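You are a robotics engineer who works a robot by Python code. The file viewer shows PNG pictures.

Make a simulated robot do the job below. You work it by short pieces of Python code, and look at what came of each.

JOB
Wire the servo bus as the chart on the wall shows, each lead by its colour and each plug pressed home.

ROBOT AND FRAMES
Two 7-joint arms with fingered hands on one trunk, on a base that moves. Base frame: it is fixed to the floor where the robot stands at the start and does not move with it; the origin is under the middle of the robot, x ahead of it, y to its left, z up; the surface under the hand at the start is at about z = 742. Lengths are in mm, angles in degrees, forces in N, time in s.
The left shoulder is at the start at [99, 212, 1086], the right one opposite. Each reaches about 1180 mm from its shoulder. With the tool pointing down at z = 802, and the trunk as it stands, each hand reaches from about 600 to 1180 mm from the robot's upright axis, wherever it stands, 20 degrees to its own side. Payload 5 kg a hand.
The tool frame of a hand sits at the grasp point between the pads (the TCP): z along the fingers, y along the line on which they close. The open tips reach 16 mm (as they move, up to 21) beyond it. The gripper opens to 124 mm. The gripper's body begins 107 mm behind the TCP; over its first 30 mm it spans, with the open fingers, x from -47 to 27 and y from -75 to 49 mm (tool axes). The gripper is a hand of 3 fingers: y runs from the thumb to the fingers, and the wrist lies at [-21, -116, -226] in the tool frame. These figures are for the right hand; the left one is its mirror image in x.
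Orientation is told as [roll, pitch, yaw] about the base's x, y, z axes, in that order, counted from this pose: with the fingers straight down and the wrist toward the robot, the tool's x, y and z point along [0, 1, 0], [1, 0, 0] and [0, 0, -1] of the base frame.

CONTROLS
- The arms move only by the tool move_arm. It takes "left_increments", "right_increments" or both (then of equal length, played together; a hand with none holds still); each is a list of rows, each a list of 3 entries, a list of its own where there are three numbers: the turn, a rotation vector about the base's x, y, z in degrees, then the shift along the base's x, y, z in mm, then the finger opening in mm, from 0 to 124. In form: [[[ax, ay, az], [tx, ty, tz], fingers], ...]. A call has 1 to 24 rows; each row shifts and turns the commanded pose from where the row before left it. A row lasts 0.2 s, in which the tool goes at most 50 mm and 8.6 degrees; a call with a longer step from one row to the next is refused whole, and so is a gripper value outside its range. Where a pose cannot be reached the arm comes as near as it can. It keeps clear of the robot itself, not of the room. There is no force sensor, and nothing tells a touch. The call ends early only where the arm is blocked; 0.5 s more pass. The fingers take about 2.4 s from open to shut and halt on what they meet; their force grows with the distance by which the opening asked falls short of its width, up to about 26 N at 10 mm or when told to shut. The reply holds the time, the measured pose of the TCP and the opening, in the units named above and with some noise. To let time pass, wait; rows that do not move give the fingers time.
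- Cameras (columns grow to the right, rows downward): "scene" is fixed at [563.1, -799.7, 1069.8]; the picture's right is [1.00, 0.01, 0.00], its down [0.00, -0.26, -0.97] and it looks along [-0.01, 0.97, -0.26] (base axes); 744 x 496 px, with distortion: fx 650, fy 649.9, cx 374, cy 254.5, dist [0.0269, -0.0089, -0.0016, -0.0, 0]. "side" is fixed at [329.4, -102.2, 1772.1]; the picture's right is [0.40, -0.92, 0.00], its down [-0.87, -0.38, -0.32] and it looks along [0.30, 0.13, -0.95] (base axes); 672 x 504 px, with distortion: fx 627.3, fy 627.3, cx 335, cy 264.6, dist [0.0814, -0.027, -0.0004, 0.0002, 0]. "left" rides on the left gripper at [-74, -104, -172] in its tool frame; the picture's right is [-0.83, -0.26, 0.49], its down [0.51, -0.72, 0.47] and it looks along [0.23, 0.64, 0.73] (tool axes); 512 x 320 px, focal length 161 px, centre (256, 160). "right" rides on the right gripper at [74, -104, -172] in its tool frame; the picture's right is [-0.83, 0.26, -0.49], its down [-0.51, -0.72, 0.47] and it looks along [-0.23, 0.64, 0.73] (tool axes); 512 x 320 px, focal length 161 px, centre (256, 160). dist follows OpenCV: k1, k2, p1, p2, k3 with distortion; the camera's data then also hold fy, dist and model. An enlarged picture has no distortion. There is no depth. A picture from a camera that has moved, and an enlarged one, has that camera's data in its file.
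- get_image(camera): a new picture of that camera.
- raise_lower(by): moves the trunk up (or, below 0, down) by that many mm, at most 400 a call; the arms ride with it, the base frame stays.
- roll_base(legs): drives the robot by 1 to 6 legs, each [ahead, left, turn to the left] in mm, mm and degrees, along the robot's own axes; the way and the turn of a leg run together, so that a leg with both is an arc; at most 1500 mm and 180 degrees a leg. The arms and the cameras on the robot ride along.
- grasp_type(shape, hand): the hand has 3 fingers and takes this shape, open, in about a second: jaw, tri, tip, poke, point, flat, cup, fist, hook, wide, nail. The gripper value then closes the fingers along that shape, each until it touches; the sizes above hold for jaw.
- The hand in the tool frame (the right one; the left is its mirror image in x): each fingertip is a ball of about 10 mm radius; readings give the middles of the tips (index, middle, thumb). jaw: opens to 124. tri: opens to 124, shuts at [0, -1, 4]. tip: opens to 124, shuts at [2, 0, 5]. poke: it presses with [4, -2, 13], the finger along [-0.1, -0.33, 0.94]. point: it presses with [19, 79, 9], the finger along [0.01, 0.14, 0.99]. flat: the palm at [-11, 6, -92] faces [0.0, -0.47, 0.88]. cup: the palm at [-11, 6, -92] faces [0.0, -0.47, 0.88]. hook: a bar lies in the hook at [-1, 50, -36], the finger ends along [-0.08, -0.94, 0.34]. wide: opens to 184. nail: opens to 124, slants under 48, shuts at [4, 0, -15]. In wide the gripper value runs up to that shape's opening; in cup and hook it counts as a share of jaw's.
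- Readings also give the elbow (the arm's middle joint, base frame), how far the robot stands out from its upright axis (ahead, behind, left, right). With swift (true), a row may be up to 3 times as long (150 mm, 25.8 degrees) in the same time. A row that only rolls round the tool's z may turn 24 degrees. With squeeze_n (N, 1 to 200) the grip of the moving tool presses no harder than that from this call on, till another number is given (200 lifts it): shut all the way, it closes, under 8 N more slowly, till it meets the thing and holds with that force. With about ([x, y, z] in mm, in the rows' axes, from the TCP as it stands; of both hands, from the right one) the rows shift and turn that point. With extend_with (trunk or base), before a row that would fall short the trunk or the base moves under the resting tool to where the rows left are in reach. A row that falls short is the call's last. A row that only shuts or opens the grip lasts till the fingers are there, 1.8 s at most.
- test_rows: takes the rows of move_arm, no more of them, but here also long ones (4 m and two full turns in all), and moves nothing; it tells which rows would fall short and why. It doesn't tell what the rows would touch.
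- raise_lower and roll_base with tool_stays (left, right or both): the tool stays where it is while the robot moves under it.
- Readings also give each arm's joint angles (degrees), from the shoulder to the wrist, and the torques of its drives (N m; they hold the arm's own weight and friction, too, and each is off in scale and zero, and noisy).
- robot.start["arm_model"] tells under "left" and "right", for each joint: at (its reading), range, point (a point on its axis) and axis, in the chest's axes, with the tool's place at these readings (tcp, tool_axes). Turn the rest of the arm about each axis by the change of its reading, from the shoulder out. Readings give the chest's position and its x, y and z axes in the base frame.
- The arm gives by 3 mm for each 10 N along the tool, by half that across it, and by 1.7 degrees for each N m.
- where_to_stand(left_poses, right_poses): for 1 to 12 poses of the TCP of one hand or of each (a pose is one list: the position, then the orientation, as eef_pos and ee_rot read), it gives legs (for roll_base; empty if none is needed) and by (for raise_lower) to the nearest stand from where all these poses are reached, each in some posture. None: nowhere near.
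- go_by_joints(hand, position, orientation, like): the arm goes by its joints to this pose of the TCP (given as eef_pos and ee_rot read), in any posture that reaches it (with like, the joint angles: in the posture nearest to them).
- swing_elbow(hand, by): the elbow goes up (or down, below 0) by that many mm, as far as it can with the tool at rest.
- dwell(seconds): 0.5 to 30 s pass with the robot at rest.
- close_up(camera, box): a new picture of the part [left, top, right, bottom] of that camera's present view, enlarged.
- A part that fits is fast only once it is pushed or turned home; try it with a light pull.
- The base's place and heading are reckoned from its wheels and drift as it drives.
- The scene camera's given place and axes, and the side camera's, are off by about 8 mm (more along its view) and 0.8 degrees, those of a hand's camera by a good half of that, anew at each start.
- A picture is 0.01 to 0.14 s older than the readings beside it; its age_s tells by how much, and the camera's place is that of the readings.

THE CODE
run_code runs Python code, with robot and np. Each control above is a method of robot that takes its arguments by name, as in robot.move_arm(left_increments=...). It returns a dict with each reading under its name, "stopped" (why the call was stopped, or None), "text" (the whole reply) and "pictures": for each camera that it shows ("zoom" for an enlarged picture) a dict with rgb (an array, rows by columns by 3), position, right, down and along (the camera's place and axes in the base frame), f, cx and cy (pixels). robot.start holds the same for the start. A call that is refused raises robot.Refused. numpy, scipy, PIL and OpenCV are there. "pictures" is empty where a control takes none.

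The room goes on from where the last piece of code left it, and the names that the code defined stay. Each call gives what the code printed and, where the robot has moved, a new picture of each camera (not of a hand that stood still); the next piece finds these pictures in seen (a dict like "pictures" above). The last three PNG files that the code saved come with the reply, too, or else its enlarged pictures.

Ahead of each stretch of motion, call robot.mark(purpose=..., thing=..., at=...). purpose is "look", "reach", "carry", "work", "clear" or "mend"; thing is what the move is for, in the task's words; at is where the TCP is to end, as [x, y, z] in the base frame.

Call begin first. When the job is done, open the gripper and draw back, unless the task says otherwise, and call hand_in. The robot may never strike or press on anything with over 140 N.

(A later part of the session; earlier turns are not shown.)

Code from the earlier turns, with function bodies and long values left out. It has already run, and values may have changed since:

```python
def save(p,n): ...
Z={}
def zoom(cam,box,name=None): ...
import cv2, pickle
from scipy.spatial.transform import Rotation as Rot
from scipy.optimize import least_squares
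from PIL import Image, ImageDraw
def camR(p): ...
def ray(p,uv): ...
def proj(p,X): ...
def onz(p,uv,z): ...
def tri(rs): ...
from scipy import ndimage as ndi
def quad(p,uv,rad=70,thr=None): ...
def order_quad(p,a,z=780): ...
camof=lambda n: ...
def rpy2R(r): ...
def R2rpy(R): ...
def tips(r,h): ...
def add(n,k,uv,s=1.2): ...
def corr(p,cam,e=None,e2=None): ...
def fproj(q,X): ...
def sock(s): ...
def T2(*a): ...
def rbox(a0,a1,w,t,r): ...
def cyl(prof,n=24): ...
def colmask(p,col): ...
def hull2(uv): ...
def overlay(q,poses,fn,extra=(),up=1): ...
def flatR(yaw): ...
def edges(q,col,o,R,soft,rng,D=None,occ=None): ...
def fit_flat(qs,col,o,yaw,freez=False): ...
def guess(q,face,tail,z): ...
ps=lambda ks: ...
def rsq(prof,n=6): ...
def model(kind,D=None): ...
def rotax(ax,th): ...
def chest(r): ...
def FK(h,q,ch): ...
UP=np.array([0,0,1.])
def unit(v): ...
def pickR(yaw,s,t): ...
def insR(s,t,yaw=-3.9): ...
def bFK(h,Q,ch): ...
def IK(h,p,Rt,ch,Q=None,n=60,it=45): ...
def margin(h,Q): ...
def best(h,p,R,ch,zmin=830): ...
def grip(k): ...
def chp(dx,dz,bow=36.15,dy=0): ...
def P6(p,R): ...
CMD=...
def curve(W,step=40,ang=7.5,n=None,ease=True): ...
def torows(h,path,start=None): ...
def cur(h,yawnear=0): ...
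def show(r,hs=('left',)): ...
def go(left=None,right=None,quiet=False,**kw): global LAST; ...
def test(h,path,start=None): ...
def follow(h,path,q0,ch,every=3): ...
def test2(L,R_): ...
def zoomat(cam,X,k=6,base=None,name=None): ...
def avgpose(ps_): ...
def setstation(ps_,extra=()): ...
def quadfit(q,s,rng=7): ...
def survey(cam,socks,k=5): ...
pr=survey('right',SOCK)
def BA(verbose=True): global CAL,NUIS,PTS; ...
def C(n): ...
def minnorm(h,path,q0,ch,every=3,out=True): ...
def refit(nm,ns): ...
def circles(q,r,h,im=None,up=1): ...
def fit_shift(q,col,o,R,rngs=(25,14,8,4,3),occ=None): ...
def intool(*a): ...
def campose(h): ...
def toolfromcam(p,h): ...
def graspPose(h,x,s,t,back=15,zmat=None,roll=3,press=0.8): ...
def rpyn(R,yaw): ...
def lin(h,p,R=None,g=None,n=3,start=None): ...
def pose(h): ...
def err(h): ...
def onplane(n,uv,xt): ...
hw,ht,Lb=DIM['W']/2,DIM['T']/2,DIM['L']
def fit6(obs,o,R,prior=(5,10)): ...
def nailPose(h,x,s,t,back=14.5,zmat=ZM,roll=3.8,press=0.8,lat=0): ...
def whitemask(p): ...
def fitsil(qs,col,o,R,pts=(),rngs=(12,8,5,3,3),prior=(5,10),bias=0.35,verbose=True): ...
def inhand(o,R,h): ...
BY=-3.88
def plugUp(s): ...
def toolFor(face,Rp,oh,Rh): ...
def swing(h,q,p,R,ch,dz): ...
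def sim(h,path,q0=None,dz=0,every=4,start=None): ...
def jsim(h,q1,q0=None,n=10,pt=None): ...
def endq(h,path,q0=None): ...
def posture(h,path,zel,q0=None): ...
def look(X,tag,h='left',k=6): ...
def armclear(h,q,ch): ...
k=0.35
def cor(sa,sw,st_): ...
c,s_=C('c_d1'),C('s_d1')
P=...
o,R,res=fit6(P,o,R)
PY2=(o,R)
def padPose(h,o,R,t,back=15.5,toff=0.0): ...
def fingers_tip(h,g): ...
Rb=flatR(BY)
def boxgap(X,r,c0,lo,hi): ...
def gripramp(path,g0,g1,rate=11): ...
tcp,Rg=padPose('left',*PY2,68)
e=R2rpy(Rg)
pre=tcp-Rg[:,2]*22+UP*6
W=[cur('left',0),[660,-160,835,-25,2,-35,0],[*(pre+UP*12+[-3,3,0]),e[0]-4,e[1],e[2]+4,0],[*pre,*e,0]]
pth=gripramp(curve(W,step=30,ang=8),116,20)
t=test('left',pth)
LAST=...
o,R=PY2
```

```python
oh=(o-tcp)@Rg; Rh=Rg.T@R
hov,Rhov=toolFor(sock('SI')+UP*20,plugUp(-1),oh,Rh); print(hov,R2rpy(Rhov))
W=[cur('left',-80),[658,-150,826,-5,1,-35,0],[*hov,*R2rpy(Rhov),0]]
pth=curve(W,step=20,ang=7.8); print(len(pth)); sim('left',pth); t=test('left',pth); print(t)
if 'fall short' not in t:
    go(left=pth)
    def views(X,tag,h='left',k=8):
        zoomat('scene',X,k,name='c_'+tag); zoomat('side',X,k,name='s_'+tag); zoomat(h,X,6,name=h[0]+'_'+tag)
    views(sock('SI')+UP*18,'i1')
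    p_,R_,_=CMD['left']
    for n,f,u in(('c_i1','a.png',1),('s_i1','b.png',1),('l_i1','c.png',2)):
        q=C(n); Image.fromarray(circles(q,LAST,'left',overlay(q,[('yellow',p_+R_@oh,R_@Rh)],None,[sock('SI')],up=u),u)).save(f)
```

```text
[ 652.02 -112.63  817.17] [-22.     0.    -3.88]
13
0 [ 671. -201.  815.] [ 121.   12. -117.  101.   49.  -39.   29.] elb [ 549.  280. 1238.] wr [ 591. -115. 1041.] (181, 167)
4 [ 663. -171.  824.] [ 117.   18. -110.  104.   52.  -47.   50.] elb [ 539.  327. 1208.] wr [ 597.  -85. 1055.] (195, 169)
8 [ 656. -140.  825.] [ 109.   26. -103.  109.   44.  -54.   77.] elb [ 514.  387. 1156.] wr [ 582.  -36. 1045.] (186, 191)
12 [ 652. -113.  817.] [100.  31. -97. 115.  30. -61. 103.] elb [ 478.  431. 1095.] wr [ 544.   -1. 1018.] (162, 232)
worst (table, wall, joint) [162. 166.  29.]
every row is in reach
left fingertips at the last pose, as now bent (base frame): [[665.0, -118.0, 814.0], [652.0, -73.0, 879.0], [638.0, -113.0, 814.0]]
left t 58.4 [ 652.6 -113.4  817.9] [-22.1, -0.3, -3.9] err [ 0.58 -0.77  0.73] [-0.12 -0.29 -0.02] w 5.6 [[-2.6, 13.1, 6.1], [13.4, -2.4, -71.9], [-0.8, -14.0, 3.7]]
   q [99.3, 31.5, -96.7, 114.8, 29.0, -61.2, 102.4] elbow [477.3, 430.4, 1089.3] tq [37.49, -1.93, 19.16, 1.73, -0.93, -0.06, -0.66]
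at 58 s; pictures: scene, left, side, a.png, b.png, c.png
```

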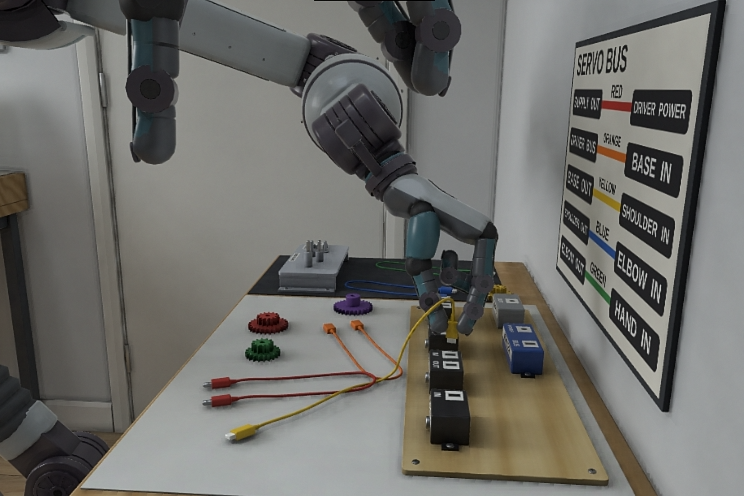

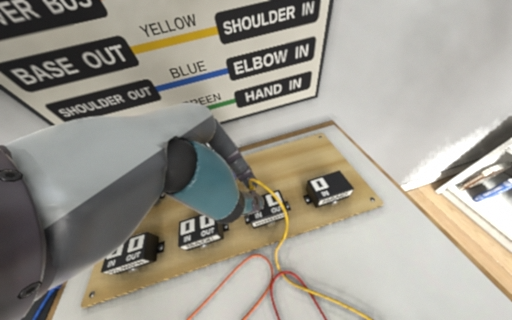

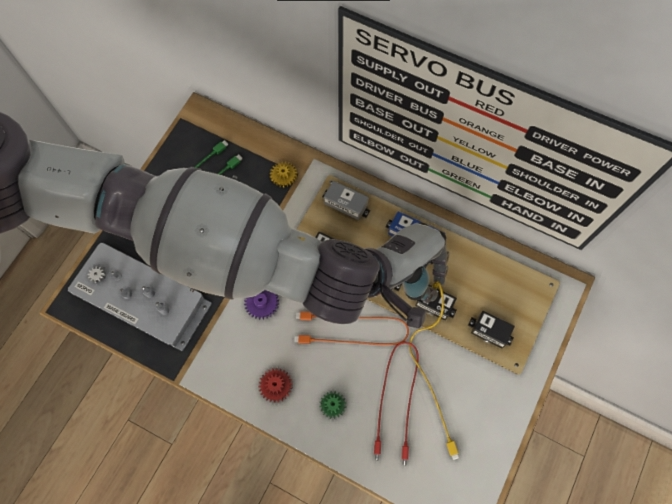

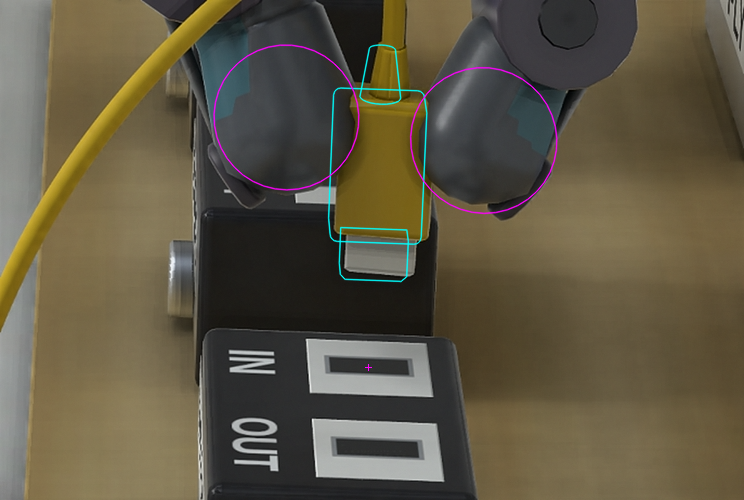

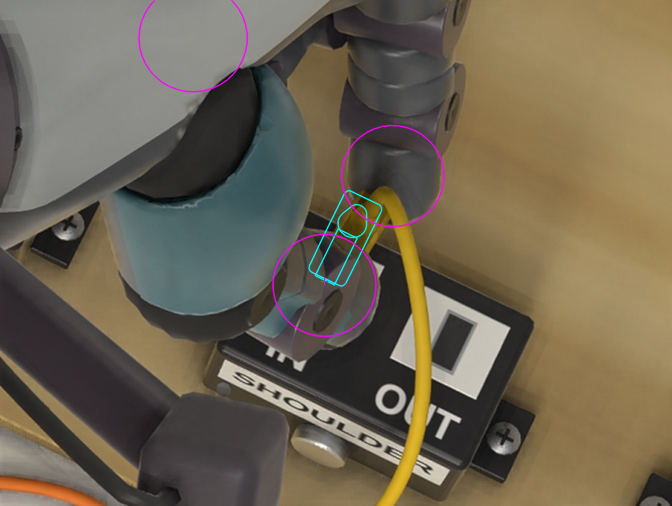

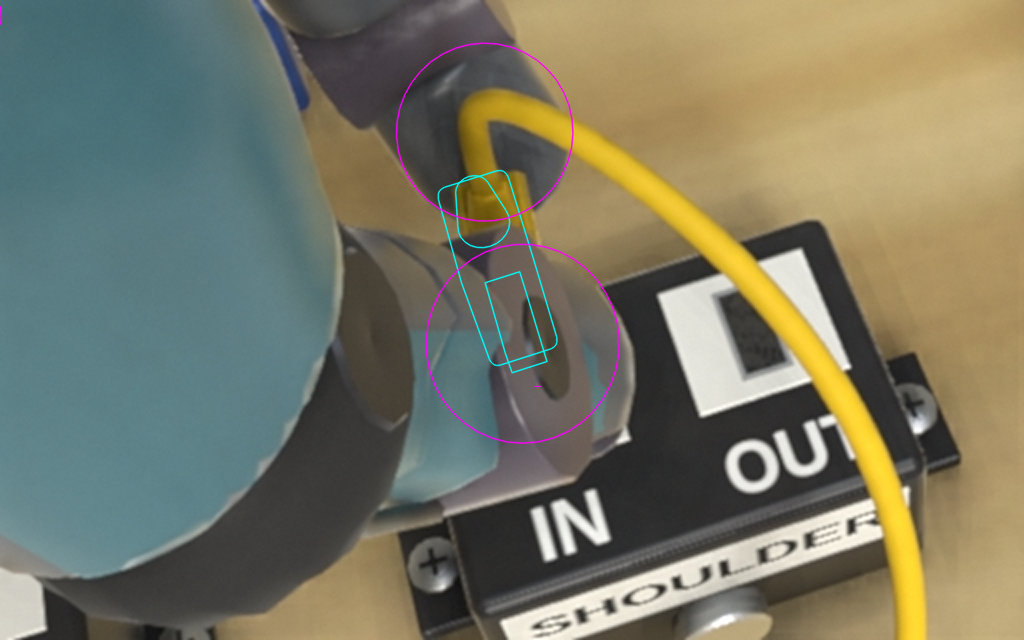

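```python
zoomat('right',sock('SI')+UP*15,10,name='r_i1'); Z['r_i1']['stn']=pr[0]['stn']
zoomat('scene',sock('SI')+UP*22,10,name='c_i1b')
qs=[C('c_i1b'),C('r_i1')]
for n,f,u in(('c_i1b','a.png',1),('r_i1','b.png',2)): 
    im=Z[n]['rgb']; Image.fromarray(im).resize((im.shape[1]*u,im.shape[0]*u),Image.BICUBIC).save(f)
o,R=fitsil(qs,'yellow',p_+R_@oh+[1,-1,1],R_@Rh,[(C('l_i1'),(-27.3,0,0),(241,91)),(C('s_i1'),(-27.3,0,0),(363,214))])
def rel(o,R,s):
    tip=o+R[:,0]*6.3; print('tip-socket',(tip-sock(s))@Rb,'axis',R[:,0]@Rb,'tilt deg',np.degrees((R[:,0]@Rb)[:2]),'yaw',np.degrees(np.arctan((R[:,1]@Rb)[1]/(R[:,1]@Rb)[0])).round(1))
rel(o,R,'SI')
def sheet(names,col,o,R,fn,s=None,size=(500,340)):
    ims=[]
    for n in names:
        q=C(n); u=2 if n[0] in'lr' else 1
        im=overlay(q,[(col,o,R)],None,[sock(s)] if s else [],up=u); c=(fproj(q,o-R[:,0]*8)[0]*u).astype(int)
        ims.append(np.array(Image.fromarray(im).crop((c[0]-size[0]//2,c[1]-size[1]//2,c[0]+size[0]//2,c[1]+size[1]//2))))
    if len(ims)%2: ims.append(ims[0]*0)
    Image.fromarray(np.vstack([np.hstack(ims[i:i+2]) for i in range(0,len(ims),2)])).save(fn)
sheet(['c_i1b','r_i1','s_i1','l_i1'],'yellow',o,R,'c.png','SI',(500,420))
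```

```text
n [56, 28] med 0.62 sd [0.08 0.21 0.3  0.89 0.5  1.06]
tip-socket [ 1.29 -3.08 15.34] axis [ 0.05 -0.06 -1.  ] tilt deg [ 2.6  -3.18] yaw -1.0
at 58 s; pictures: a.png, b.png, c.png
```

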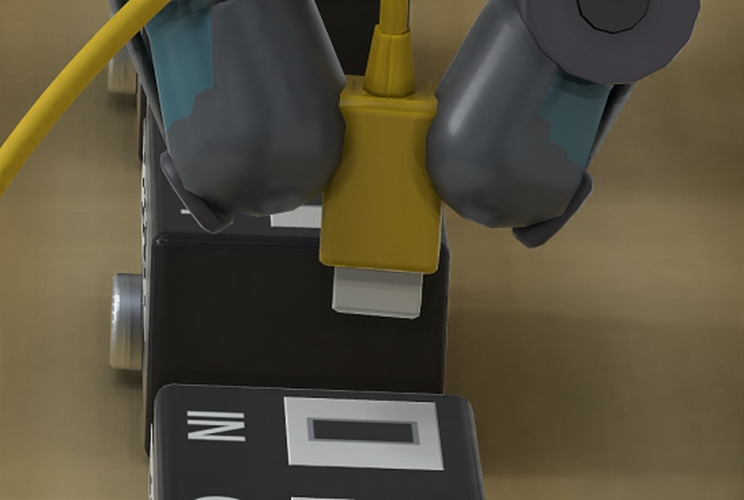

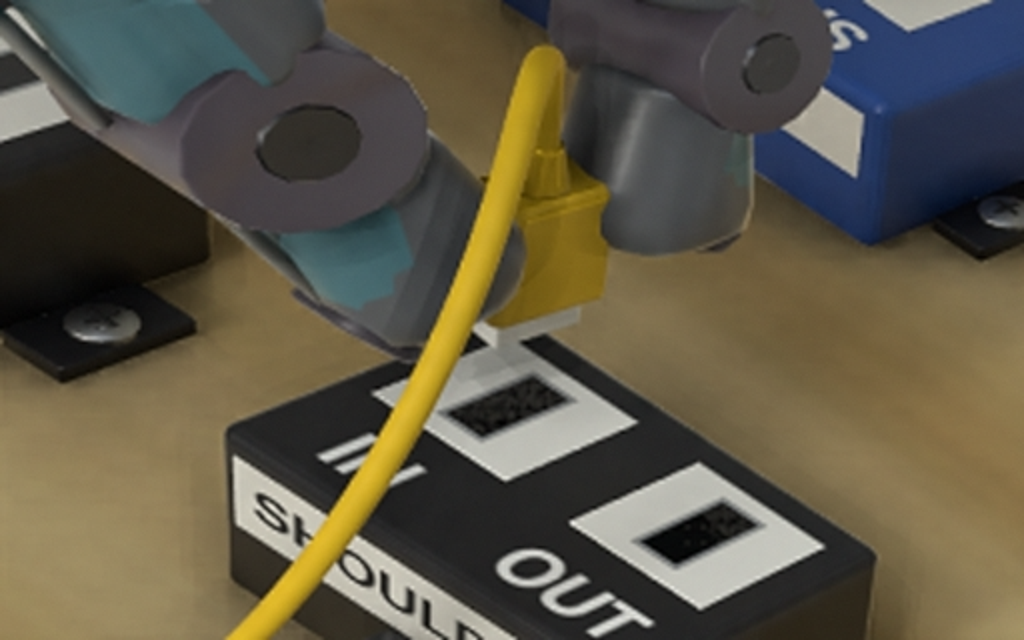

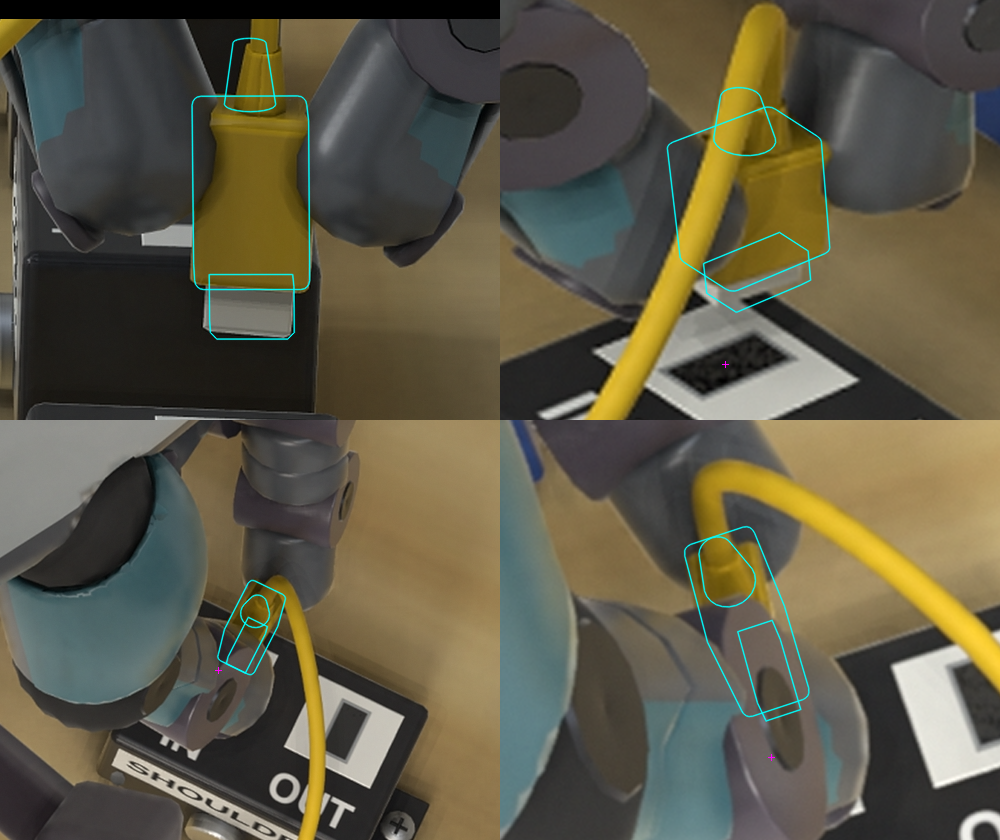

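```python
def occluder(q,r,hands=('left',),rad=12.5):
    """true where a fingertip may cover the picture"""
    Cs=[]
    for h in hands:
        p,R,_=CMD[h]; T=np.array(r[h+'_fingertips'])
        for i,sg in((0,1),(2,-1)):
            sl=np.radians(27 if r[h+'_shape']=='tip' else 72)
            for d in(0,8,16,24): Cs.append(p+R@(T[i]+d*np.array([0,sg*np.sin(sl),-np.cos(sl)])))
    Cs=np.array(Cs)
    def occ(P):
        o,d=ray(q,P); return (np.linalg.norm(np.cross(Cs-o,d),axis=1)<rad).any()
    return occ
def gradedges(q,col,o,R,rng,occ):
    """edge points along the outlines of body, tip and boot, by colour gradient"""
    im=cv2.GaussianBlur(q['rgb'].astype(np.float32),(0,0),0.8); Ms=model(col); out=[]
    H=[(lambda u:(u,hull2(u)))(fproj(q,o+M@R.T)) for M in Ms]
    for m,(uv,h) in enumerate(H):
        cen=uv[h].mean(0); oth=[H[k][0][H[k][1]].astype(np.float32) for k in range(3) if k!=m]
        for i,j in zip(h,np.roll(h,-1)):
            A,B=uv[i],uv[j]; Ln=np.linalg.norm(B-A)
            if Ln<7: continue
            n=np.array([-(B-A)[1],(B-A)[0]])/Ln; n*=np.sign(n@(A-cen))
            for s in np.arange(2,Ln-1.5,3)/Ln:
                P=A+(B-A)*s; ins=[cv2.pointPolygonTest(oo,(float(P[0]),float(P[1])),True) for oo in oth]
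                if m==0:
                    a_i,a_j=Ms[0][i][0],Ms[0][j][0]; front=min(a_i,a_j)>-1.2
                    toward=(q['position']-o)@R[:,0]>0
                    if ins[1]>-2 or (ins[0]>-2 and (toward or not front)): continue
                elif max(ins)>-3: continue
                if occ is not None and occ(P): continue
                ts=np.arange(-rng-1,rng+1.01,.25); Q=P+np.outer(ts,n)
                if Q.min()<1 or Q[:,0].max()>im.shape[1]-2 or Q[:,1].max()>im.shape[0]-2: continue
                v=np.array([ndi.map_coordinates(im[...,c],[Q[:,1],Q[:,0]],order=1) for c in range(3)])
                g=np.linalg.norm(v[:,8:]-v[:,:-8],axis=0); tt=ts[4:-4]; k=g.argmax()
                if g[k]<14 or k in(0,len(g)-1): continue
                w=np.clip(g-.7*g[k],0,None)*(abs(tt-tt[k])<1.6); out.append((m,i,j,s,n,P+n*(w@tt/w.sum())))
    return out
def refine(qs,col,o,R,pts=(),occs=None,rngs=(5,3.5,3),prior=(3,6),wp=0.5):
    Ms=model(col); off=np.cumsum([0]+[len(M) for M in Ms]); M=np.vstack(Ms); x=np.zeros(6); c0=o-R[:,0]*10
    def PR(x):
        Rr=Rot.from_rotvec(np.radians(x[3:])).as_matrix()@R; return c0+x[:3]+Rr[:,0]*10,Rr
    for rng in rngs:
        oo,Rr=PR(x); E=[gradedges(q,col,oo,Rr,rng,None if occs is None else occs[k]) for k,q in enumerate(qs)]
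        E=[[np.array(v) for v in zip(*e)] if e else None for e in E]
        def f(x):
            oo,Rr=PR(x); r=[]
            for q,e in zip(qs,E):
                if e is None: continue
                m,i,j,s,n,P=e; uv=fproj(q,oo+M@Rr.T); A,B=uv[off[m]+i],uv[off[m]+j]; r.append((n*(A+(B-A)*s[:,None]-P)).sum(1)*np.where(m==2,.4,.7))
            r+=[(fproj(q,oo+Rr@np.array(P,float))[0]-uv)*wp for q,P,uv in pts]
            return np.r_[np.concatenate(r),x[:3]/prior[0],x[3:]/prior[1]]
        s=least_squares(f,x,loss='soft_l1',f_scale=0.7); x=s.x
    cov=np.linalg.inv(s.jac.T@s.jac); print('n',[0 if e is None else len(e[0]) for e in E],'med',np.median(abs(s.fun[:-6])).round(2),'sd',np.sqrt(np.diag(cov)))
    return PR(x)
c,r_=C('c_i1b'),C('r_i1'); H2=lambda u,v:((u+.5)/2-.5,(v+.5)/2-.5)
P=[(c,cor(1,1,-1),(320,263)),(c,cor(1,-1,-1),(437,272)),(c,(5.3,4.6,-2.1),(333,310)),(c,(5.3,-4.6,-2.1),(421,315)),(c,(-27.3,0,0),(394,29)),
(r_,cor(-1,-1,-1),H2(608,199)),(r_,cor(1,-1,-1),H2(603,296)),(r_,cor(1,1,-1),H2(501,327)),(r_,(5.3,-4.6,-2.1),H2(580,319)),(r_,(-27.3,0,0),H2(548,147)),(C('s_i1'),(-27.3,0,0),(363,214))]
o,R,res=fit6(P,p_+R_@oh,R_@Rh); rel(o,R,'SI'); print(res)
o,R=refine([c,r_],'yellow',o,R,P,[occluder(c,LAST),occluder(r_,LAST)]); rel(o,R,'SI'); inhand(o,R,'left')
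sheet(['c_i1b','r_i1','s_i1','l_i1'],'yellow',o,R,'c.png','SI',(500,420))
```

```text
tip-socket [ 1.1  -1.61 15.17] axis [-0.    0.03 -1.  ] tilt deg [-0.24  1.89] yaw -5.1
[ 5.07  2.35 -3.53  1.6   2.79 -2.09 -1.71 -0.66 -1.91  0.32  3.25 -5.25  0.1  -0.38 -0.43  0.69 -0.36  1.03 -2.67 -2.14 10.27 -2.44]
n [130, 34] med 0.49 sd [0.05 0.16 0.06 0.56 0.18 1.12]
tip-socket [ 0.8  -2.02 15.49] axis [-0.01  0.01 -1.  ] tilt deg [-0.64  0.79] yaw -7.7
in hand: face [ 2.38  0.37 18.1 ] axis [ 0.39 -0.01  0.92] w [ 0.12 -0.99 -0.06] t_eff 67.2
at 58 s; pictures: c.png
```

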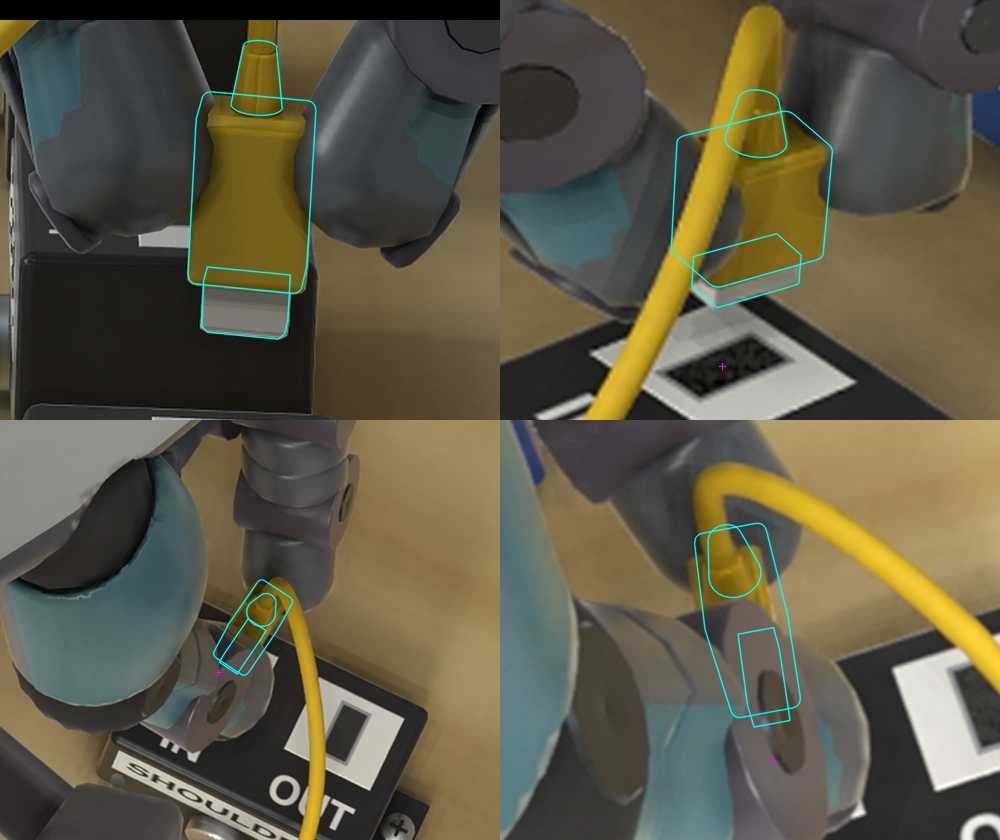

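```python
def inh(o,R,h):
    p,Rt,_=CMD[h]; return (o-p)@Rt,Rt.T@R
oh,Rh=inh(o,R,'left')
p1,R1=toolFor(sock('SI')+UP*(6.3+3),plugUp(-1),oh,Rh); print(p1,R2rpy(R1))
robot.mark(purpose='carry',thing='yellow lead plug',at=p1.round(0).tolist())
go(left=lin('left',p1,R1,n=3))
PARK={'right':pr[0]['stn']}
def measure(col,oh,Rh,h,tag,s=None,hands=None,rngs=(9,6,4,3),pts=(),cams=None,prior=(2,3)):
    p,Rt,_=CMD[h]; o,R=p+Rt@oh,Rt@Rh; other='right' if h=='left' else 'left'; X=o-R[:,0]*7; names=[]
    for cam,k in(('scene',10),(other,9),('side',9),(h,6)):
        n={'scene':'c','side':'s'}.get(cam,cam[0])+'_'+tag; zoomat(cam,X,k,name=n); names.append(n)
        if cam==other and PARK.get(cam) is not None: Z[n]['stn']=PARK[cam]
    use=[names[i] for i in (cams or (0,1))]; qs=[C(n) for n in use]
    o,R=refine(qs,col,o,R,pts,[occluder(q,LAST,hands or (h,)) for q in qs],rngs,prior)
    if s: rel(o,R,s)
    inhand(o,R,h); sheet(names,col,o,R,'m.png',s,(500,420)); return o,R
o,R=measure('yellow',oh,Rh,'left','i2','SI')
```

```text
[ 650.46 -110.29  804.61] [-22.79  -0.64   3.87]
left t 59.4 [ 650.8 -110.2  805.3] [-23.1, -0.9, 4.0] err [0.34 0.09 0.69] [-0.29 -0.29  0.12] w 5.6 [[-2.6, 13.1, 6.1], [13.4, -2.4, -71.9], [-0.8, -14.0, 3.7]]
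   q [96.4, 30.6, -96.1, 115.6, 23.6, -67.5, 110.4] elbow [471.0, 423.9, 1069.5] tq [36.87, -1.46, 19.19, 2.59, -1.17, -0.19, -0.58]
n [128, 11] med 0.13 sd [0.05 0.3  0.13 0.83 0.24 1.07]
tip-socket [-0.16 -1.37  2.36] axis [-0.02 -0.21 -0.98] tilt deg [ -0.98 -11.79] yaw 9.0
in hand: face [ 2.63  0.3  18.84] axis [ 0.19 -0.06  0.98] w [-0.04 -1.   -0.05] t_eff 78.9
at 59 s; pictures: scene, left, side, m.png
```

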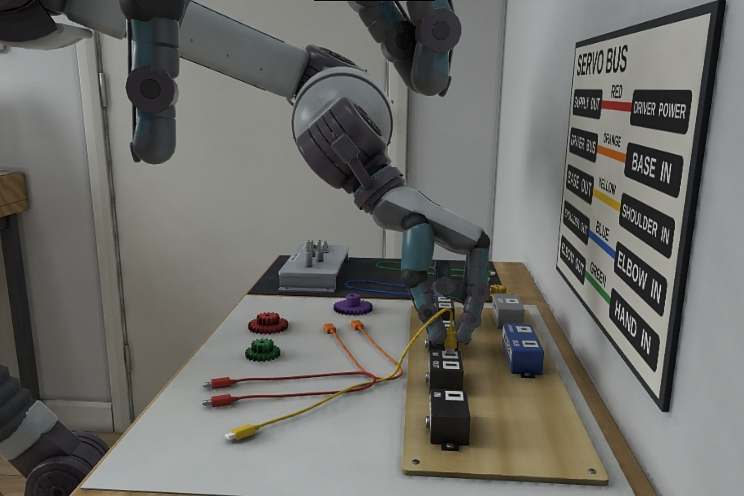

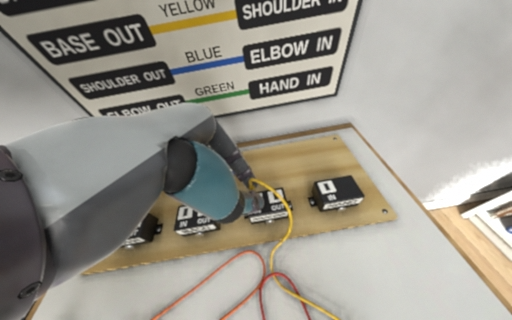

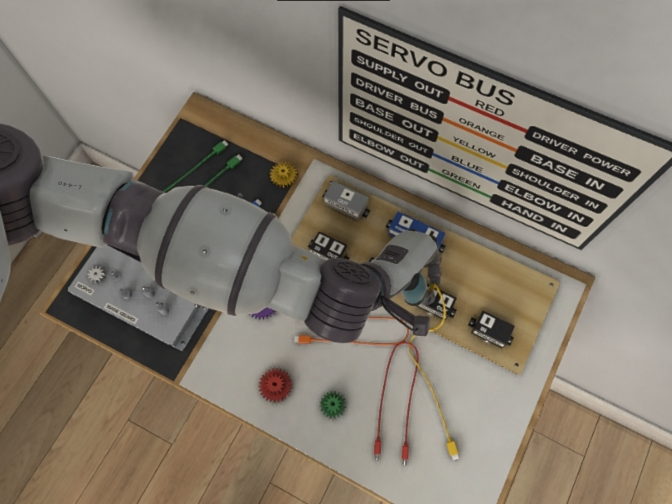

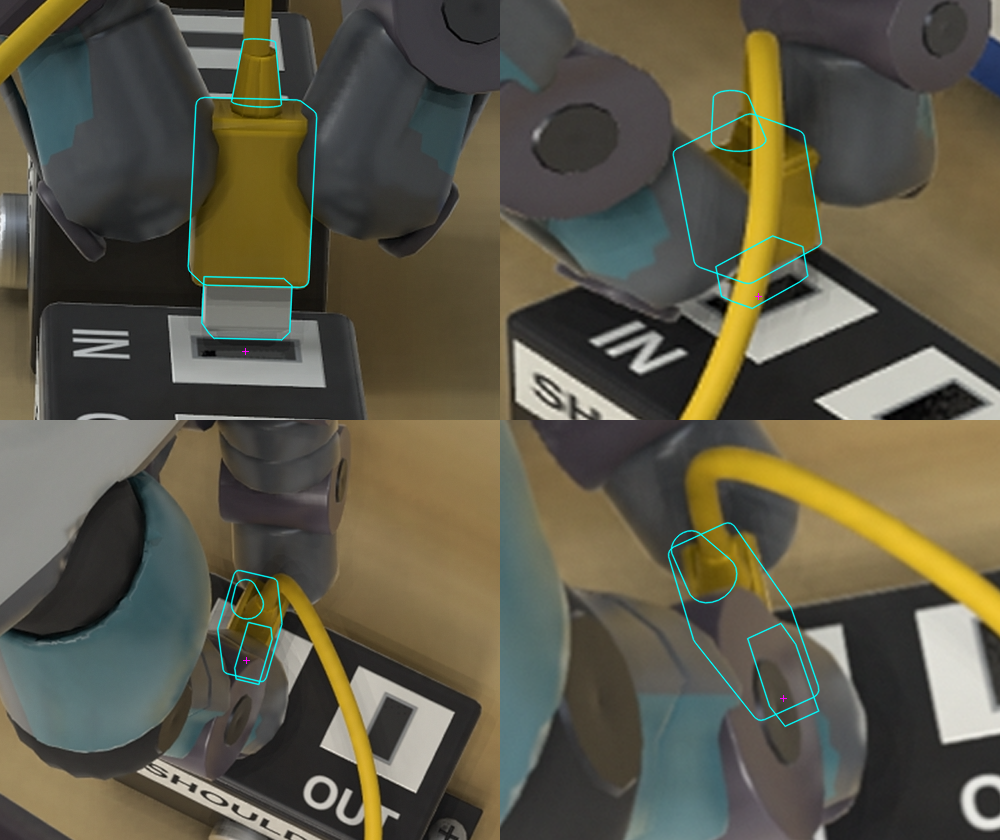

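```python
p_,R_,_=CMD['left']; c=C('c_i2')
o,R=refine([c],'yellow',p_+R_@oh,R_@Rh,(),[occluder(c,LAST)],(7,4,3),prior=(0.25,0.35)); rel(o,R,'SI')
sheet(['c_i2','r_i2','s_i2','l_i2'],'yellow',o,R,'m.png','SI',(500,420))
im=Z['c_i2']['rgb']; uv=fproj(c,sock('SI')+UP*4)[0].astype(int)
Image.fromarray(im).crop((uv[0]-120,uv[1]-90,uv[0]+120,uv[1]+80)).resize((960,680),Image.BICUBIC).save('a.png')
```

```text
n [109] med 0.36 sd [0.06 0.33 0.14 0.66 0.2  1.23]
tip-socket [-0.21 -0.27  2.98] axis [-0.01 -0.01 -1.  ] tilt deg [-0.51 -0.39] yaw 4.5
at 59 s; pictures: m.png, a.png
```

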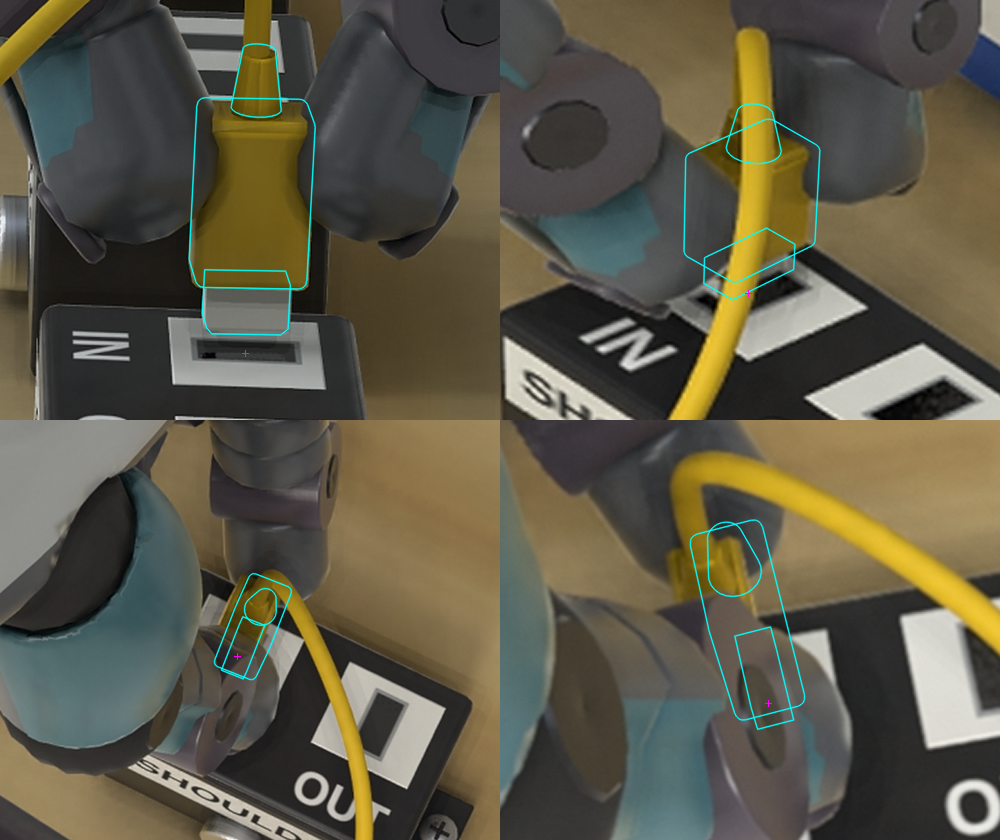

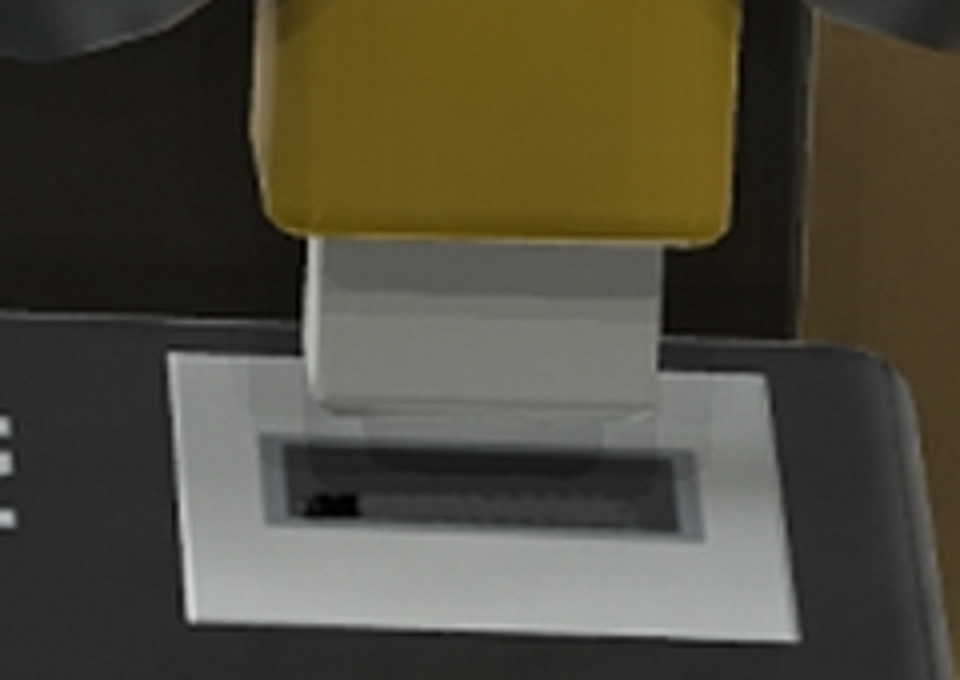

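```python
PANEL=[]
def sheet(names,col,o,R,fn,s=None,size=(500,420),ups=None,draw=True,circ=None):
    ims=[]; PANEL.clear()
    for k,n in enumerate(names):
        q=C(n); u=ups[k] if ups else (2 if n[0] in'lr' else 1)
        im=overlay(q,[(col,o,R)] if draw else [],None,[sock(s)] if s and draw else [],up=u)
        for h in circ or (): im=circles(q,LAST,h,im,u)
        c=(fproj(q,o-R[:,0]*8)[0]*u).astype(int); x0,y0=c[0]-size[0]//2,c[1]-size[1]//2
        ims.append(np.array(Image.fromarray(im).crop((x0,y0,x0+size[0],y0+size[1])))); PANEL.append((q,u,x0-(k%2)*size[0],y0-(k//2)*size[1],size))
    if len(ims)%2: ims.append(ims[0]*0)
    Image.fromarray(np.vstack([np.hstack(ims[i:i+2]) for i in range(0,len(ims),2)])).save(fn)
def sp(P,u,v):
    """a plug point seen at (u,v) of the last sheet"""
    size=PANEL[0][4]; q,k,x0,y0,_=PANEL[int(u//size[0])+2*int(v//size[1])]; return (q,P,((u+x0+.5)/k-.5,(v+y0+.5)/k-.5))
sheet(['c_i2','r_i2','s_i2','l_i2'],'yellow',o,R,'m.png','SI',(500,420),ups=(1,2,3,3),draw=False)
```

```text
at 59 s; pictures: m.png
```

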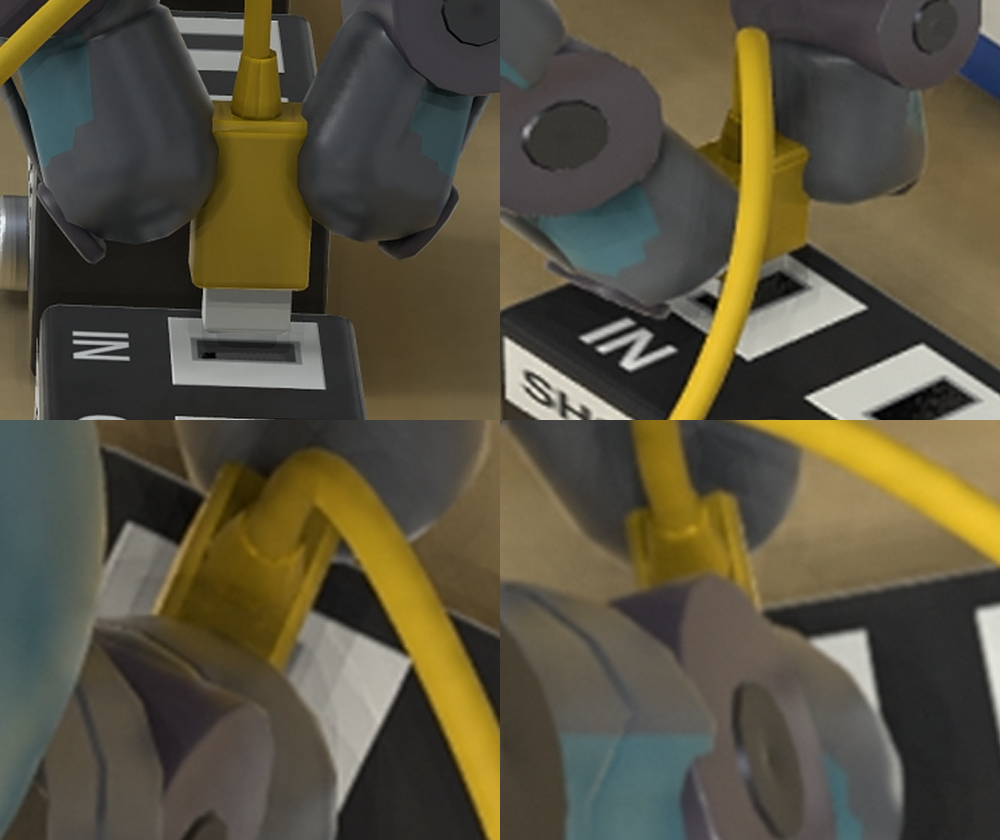

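```python
P=[sp((-27.3,0,0),272,533),sp((-27.3,0,0),677,515),sp(cor(-1,-1,-1),807,152),sp(cor(1,-1,-1),805,240),sp(cor(-1,-1,1),226,466),sp((-27.3,0,0),258,53)]
o,R=refine([c],'yellow',o,R,P,[occluder(c,LAST)],(4,3,3),prior=(1.5,1.0),wp=1.5); rel(o,R,'SI')
sheet(['c_i2','r_i2','s_i2','l_i2'],'yellow',o,R,'m.png','SI',(500,420),ups=(1,2,3,3))
```

```text
n [97] med 0.46 sd [0.04 0.14 0.07 0.51 0.16 0.98]
tip-socket [-0.08  1.03  2.37] axis [-0.01 -0.01 -1.  ] tilt deg [-0.36 -0.75] yaw 7.3
at 59 s; pictures: m.png
```

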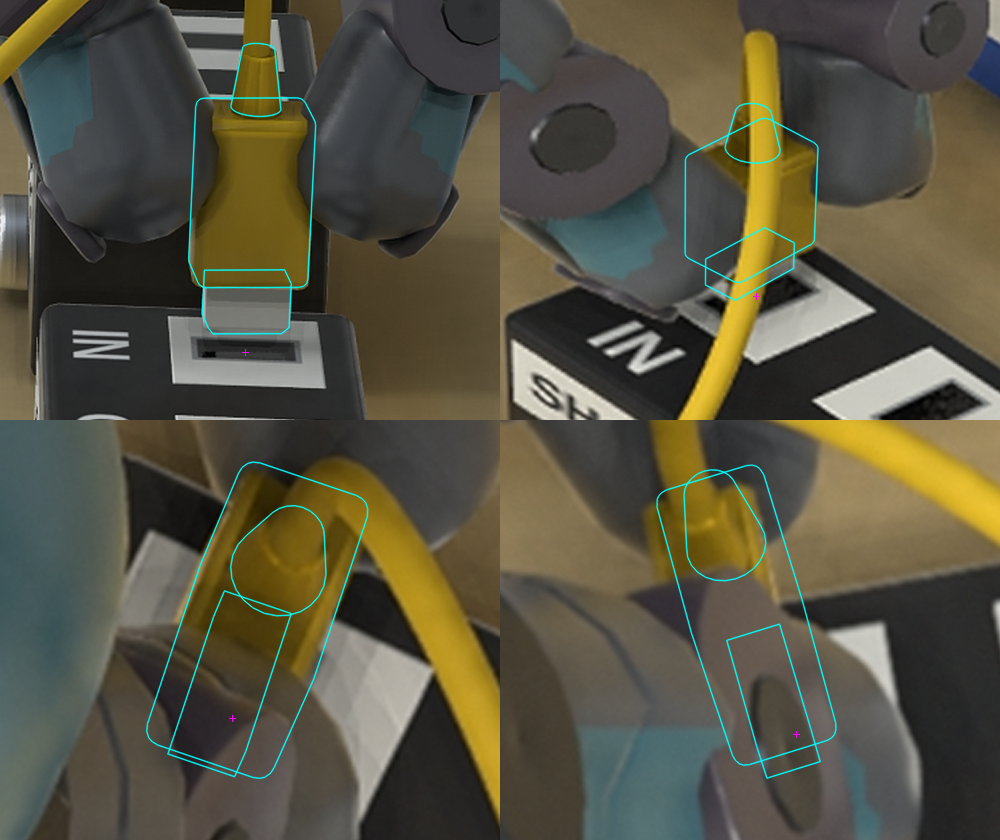

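```python
R=Rot.from_rotvec([0,0,np.radians(-5.3)]).as_matrix()@R
oh,Rh=inh(o,R,'left')
p1,R1=toolFor(sock('SI')+UP*(6.3+1.5),plugUp(-1),oh,Rh); p2,_=toolFor(sock('SI'),plugUp(-1),oh,Rh); print(p1,p2,R2rpy(R1))
robot.mark(purpose='work',thing='yellow lead plug into SHOULDER IN',at=p2.round(0).tolist())
pth=lin('left',p1,R1,n=1); pth+=lin('left',p2,R1,n=4,start=pth[-1])
go(left=pth)
def peek(col,h,tag,s,ups=(1,2,2,2)):
    p,Rt,_=CMD[h]; o,R=sock(s),plugUp(-1 if h=='left' else 1); other='right' if h=='left' else 'left'; names=[]
    for cam,k in(('scene',10),(other,9),('side',9),(h,6)):
        n={'scene':'c','side':'s'}.get(cam,cam[0])+'_'+tag; zoomat(cam,o+UP*10,k,name=n); names.append(n)
        if cam==other and PARK.get(cam) is not None: Z[n]['stn']=PARK[cam]
    sheet(names,col,o,R,'m.png',s,(500,420),ups=ups)
peek('yellow','left','i3','SI')
```

```text
[ 650.4  -111.59  803.78] [ 650.4  -111.59  795.98] [-22.14  -1.15   1.84]
left t 60.4 [ 652.1 -111.3  801.6] [-22.7, -1.5, 1.8] err [1.7  0.29 5.62] [-0.55 -0.37 -0.05] w 5.7 [[-2.6, 13.1, 6.1], [13.4, -2.4, -71.9], [-0.8, -14.0, 3.7]]
   q [96.2, 30.6, -96.4, 115.0, 23.1, -65.9, 108.6] elbow [472.6, 423.4, 1067.3] tq [31.52, -0.29, 15.48, 1.79, -0.49, -0.48, -0.83]
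at 60 s; pictures: scene, left, side, m.png
```

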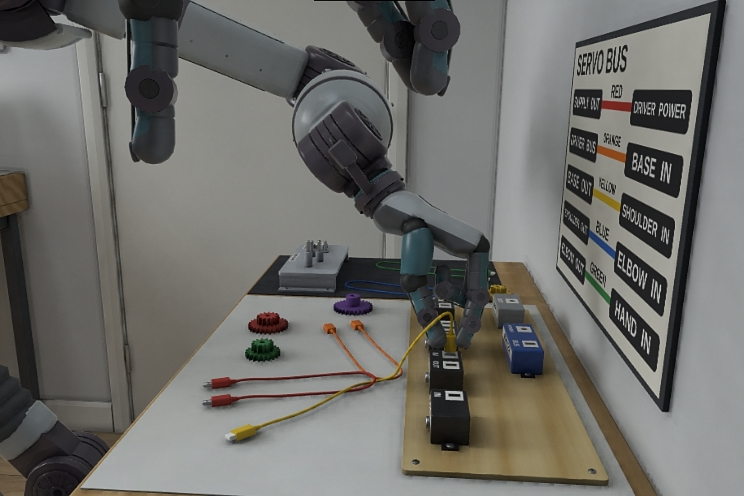

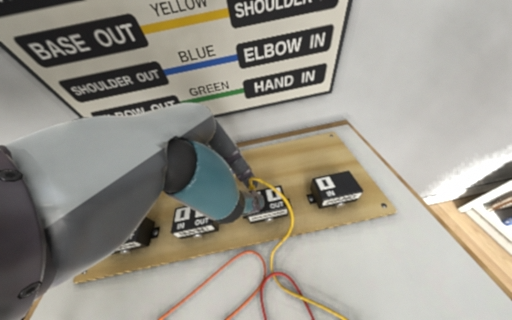

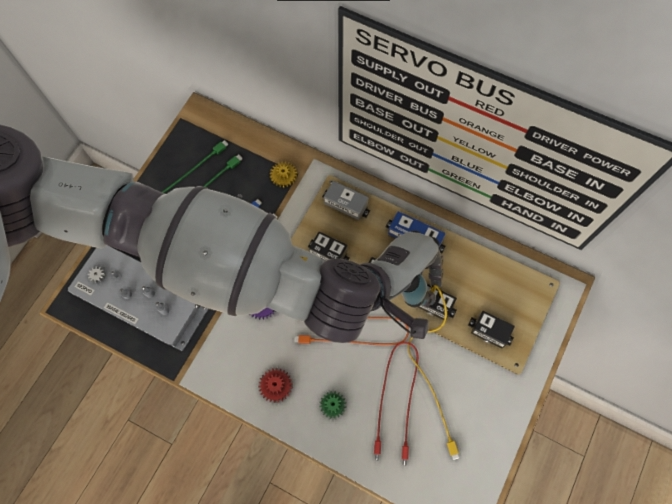

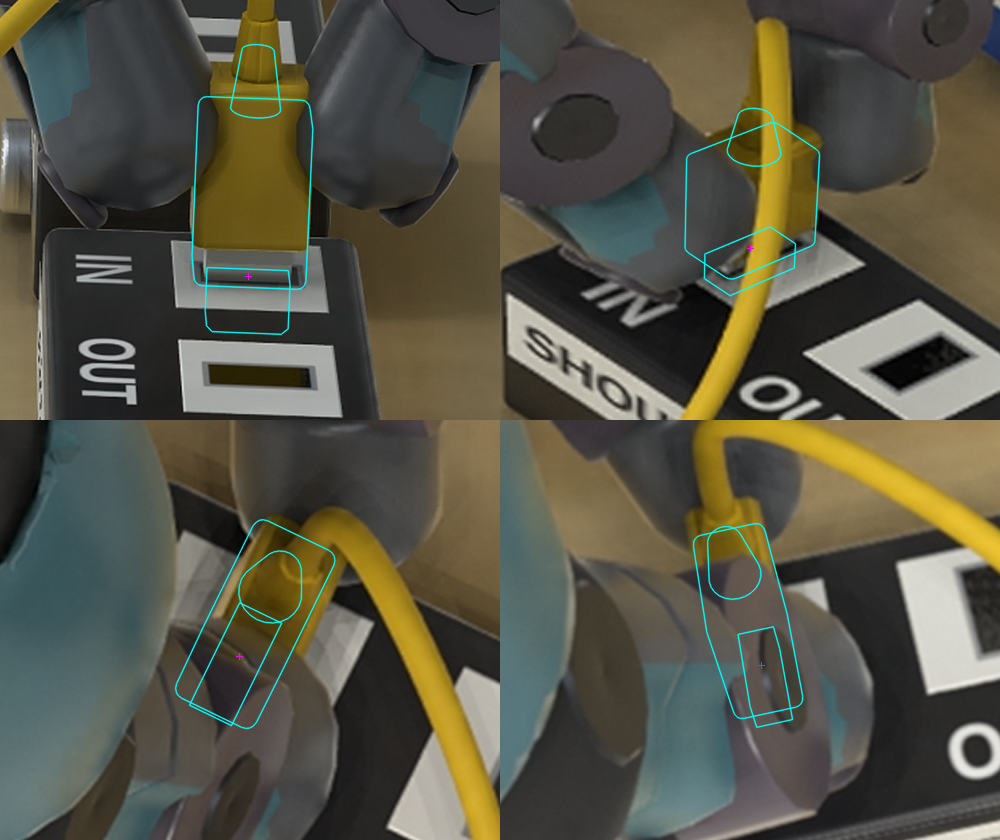

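```python
def force(h,r,ref):
    """force on the tool from the change of the drives' torques"""
    q=r[h+'_joint angles']; x,R,P,A=FK(h,q,chest(r)); J=np.cross(A,x-P)/1000
    d=np.array(r[h+'_joint torques'])-np.array(ref); return -np.linalg.lstsq(J,d,rcond=None)[0]
REF=[36.87, -1.46, 19.19, 2.59, -1.17, -0.19, -0.58]; print(force('left',LAST,REF))
go(left=lin('left',p2-UP*3,n=3),squeeze_n=26); print(force('left',LAST,REF))
peek('yellow','left','i4','SI')
```

```text
[ 1.48 -0.75  6.87]
left t 61.4 [ 650.3 -111.7  799. ] [-22.8, -1.7, 1.9] err [-0.1  -0.11  6.02] [-0.64 -0.57  0.04] w 6.7 [[-2.5, 12.4, 4.8], [13.4, -2.4, -71.9], [-1.7, -12.8, 2.4]]
   q [96.9, 30.6, -97.3, 115.1, 22.9, -65.5, 109.4] elbow [473.5, 422.9, 1070.6] tq [30.38, -0.22, 13.87, 1.39, 0.04, -0.89, -0.94]
[ 1.68 -0.81  9.2 ]
at 61 s; pictures: scene, side, m.png
```

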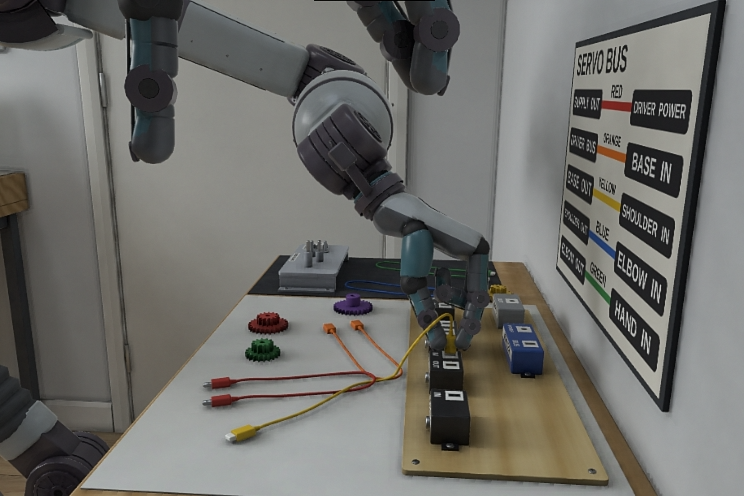

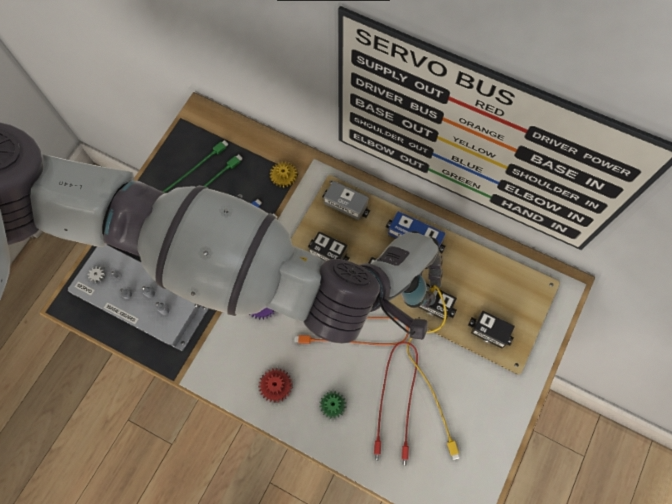

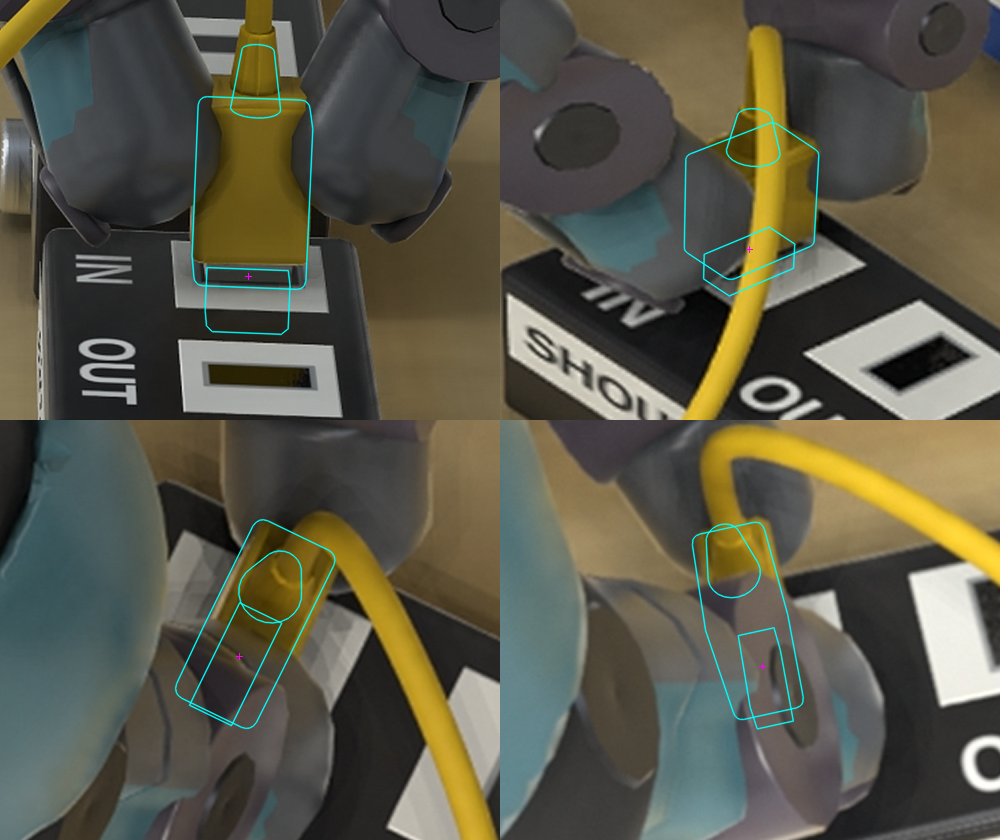

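```python
go(left=lin('left',p2-UP*7,n=3)); print(force('left',LAST,REF))
peek('yellow','left','i5','SI')
```

```text
left t 62.2 [ 650.  -111.4  793.7] [-22.8, -1.7, 1.9] err [-0.4   0.19  4.72] [-0.64 -0.57  0.04] w 6.8 [[-2.5, 12.4, 4.8], [13.4, -2.4, -71.9], [-1.7, -12.8, 2.4]]
   q [96.6, 30.5, -97.3, 114.8, 22.6, -65.4, 109.4] elbow [475.0, 424.2, 1069.4] tq [29.28, -0.72, 13.45, 0.73, 0.07, -0.81, -0.97]
[ 0.47  0.92 11.63]
at 62 s; pictures: scene, left, side, m.png
```

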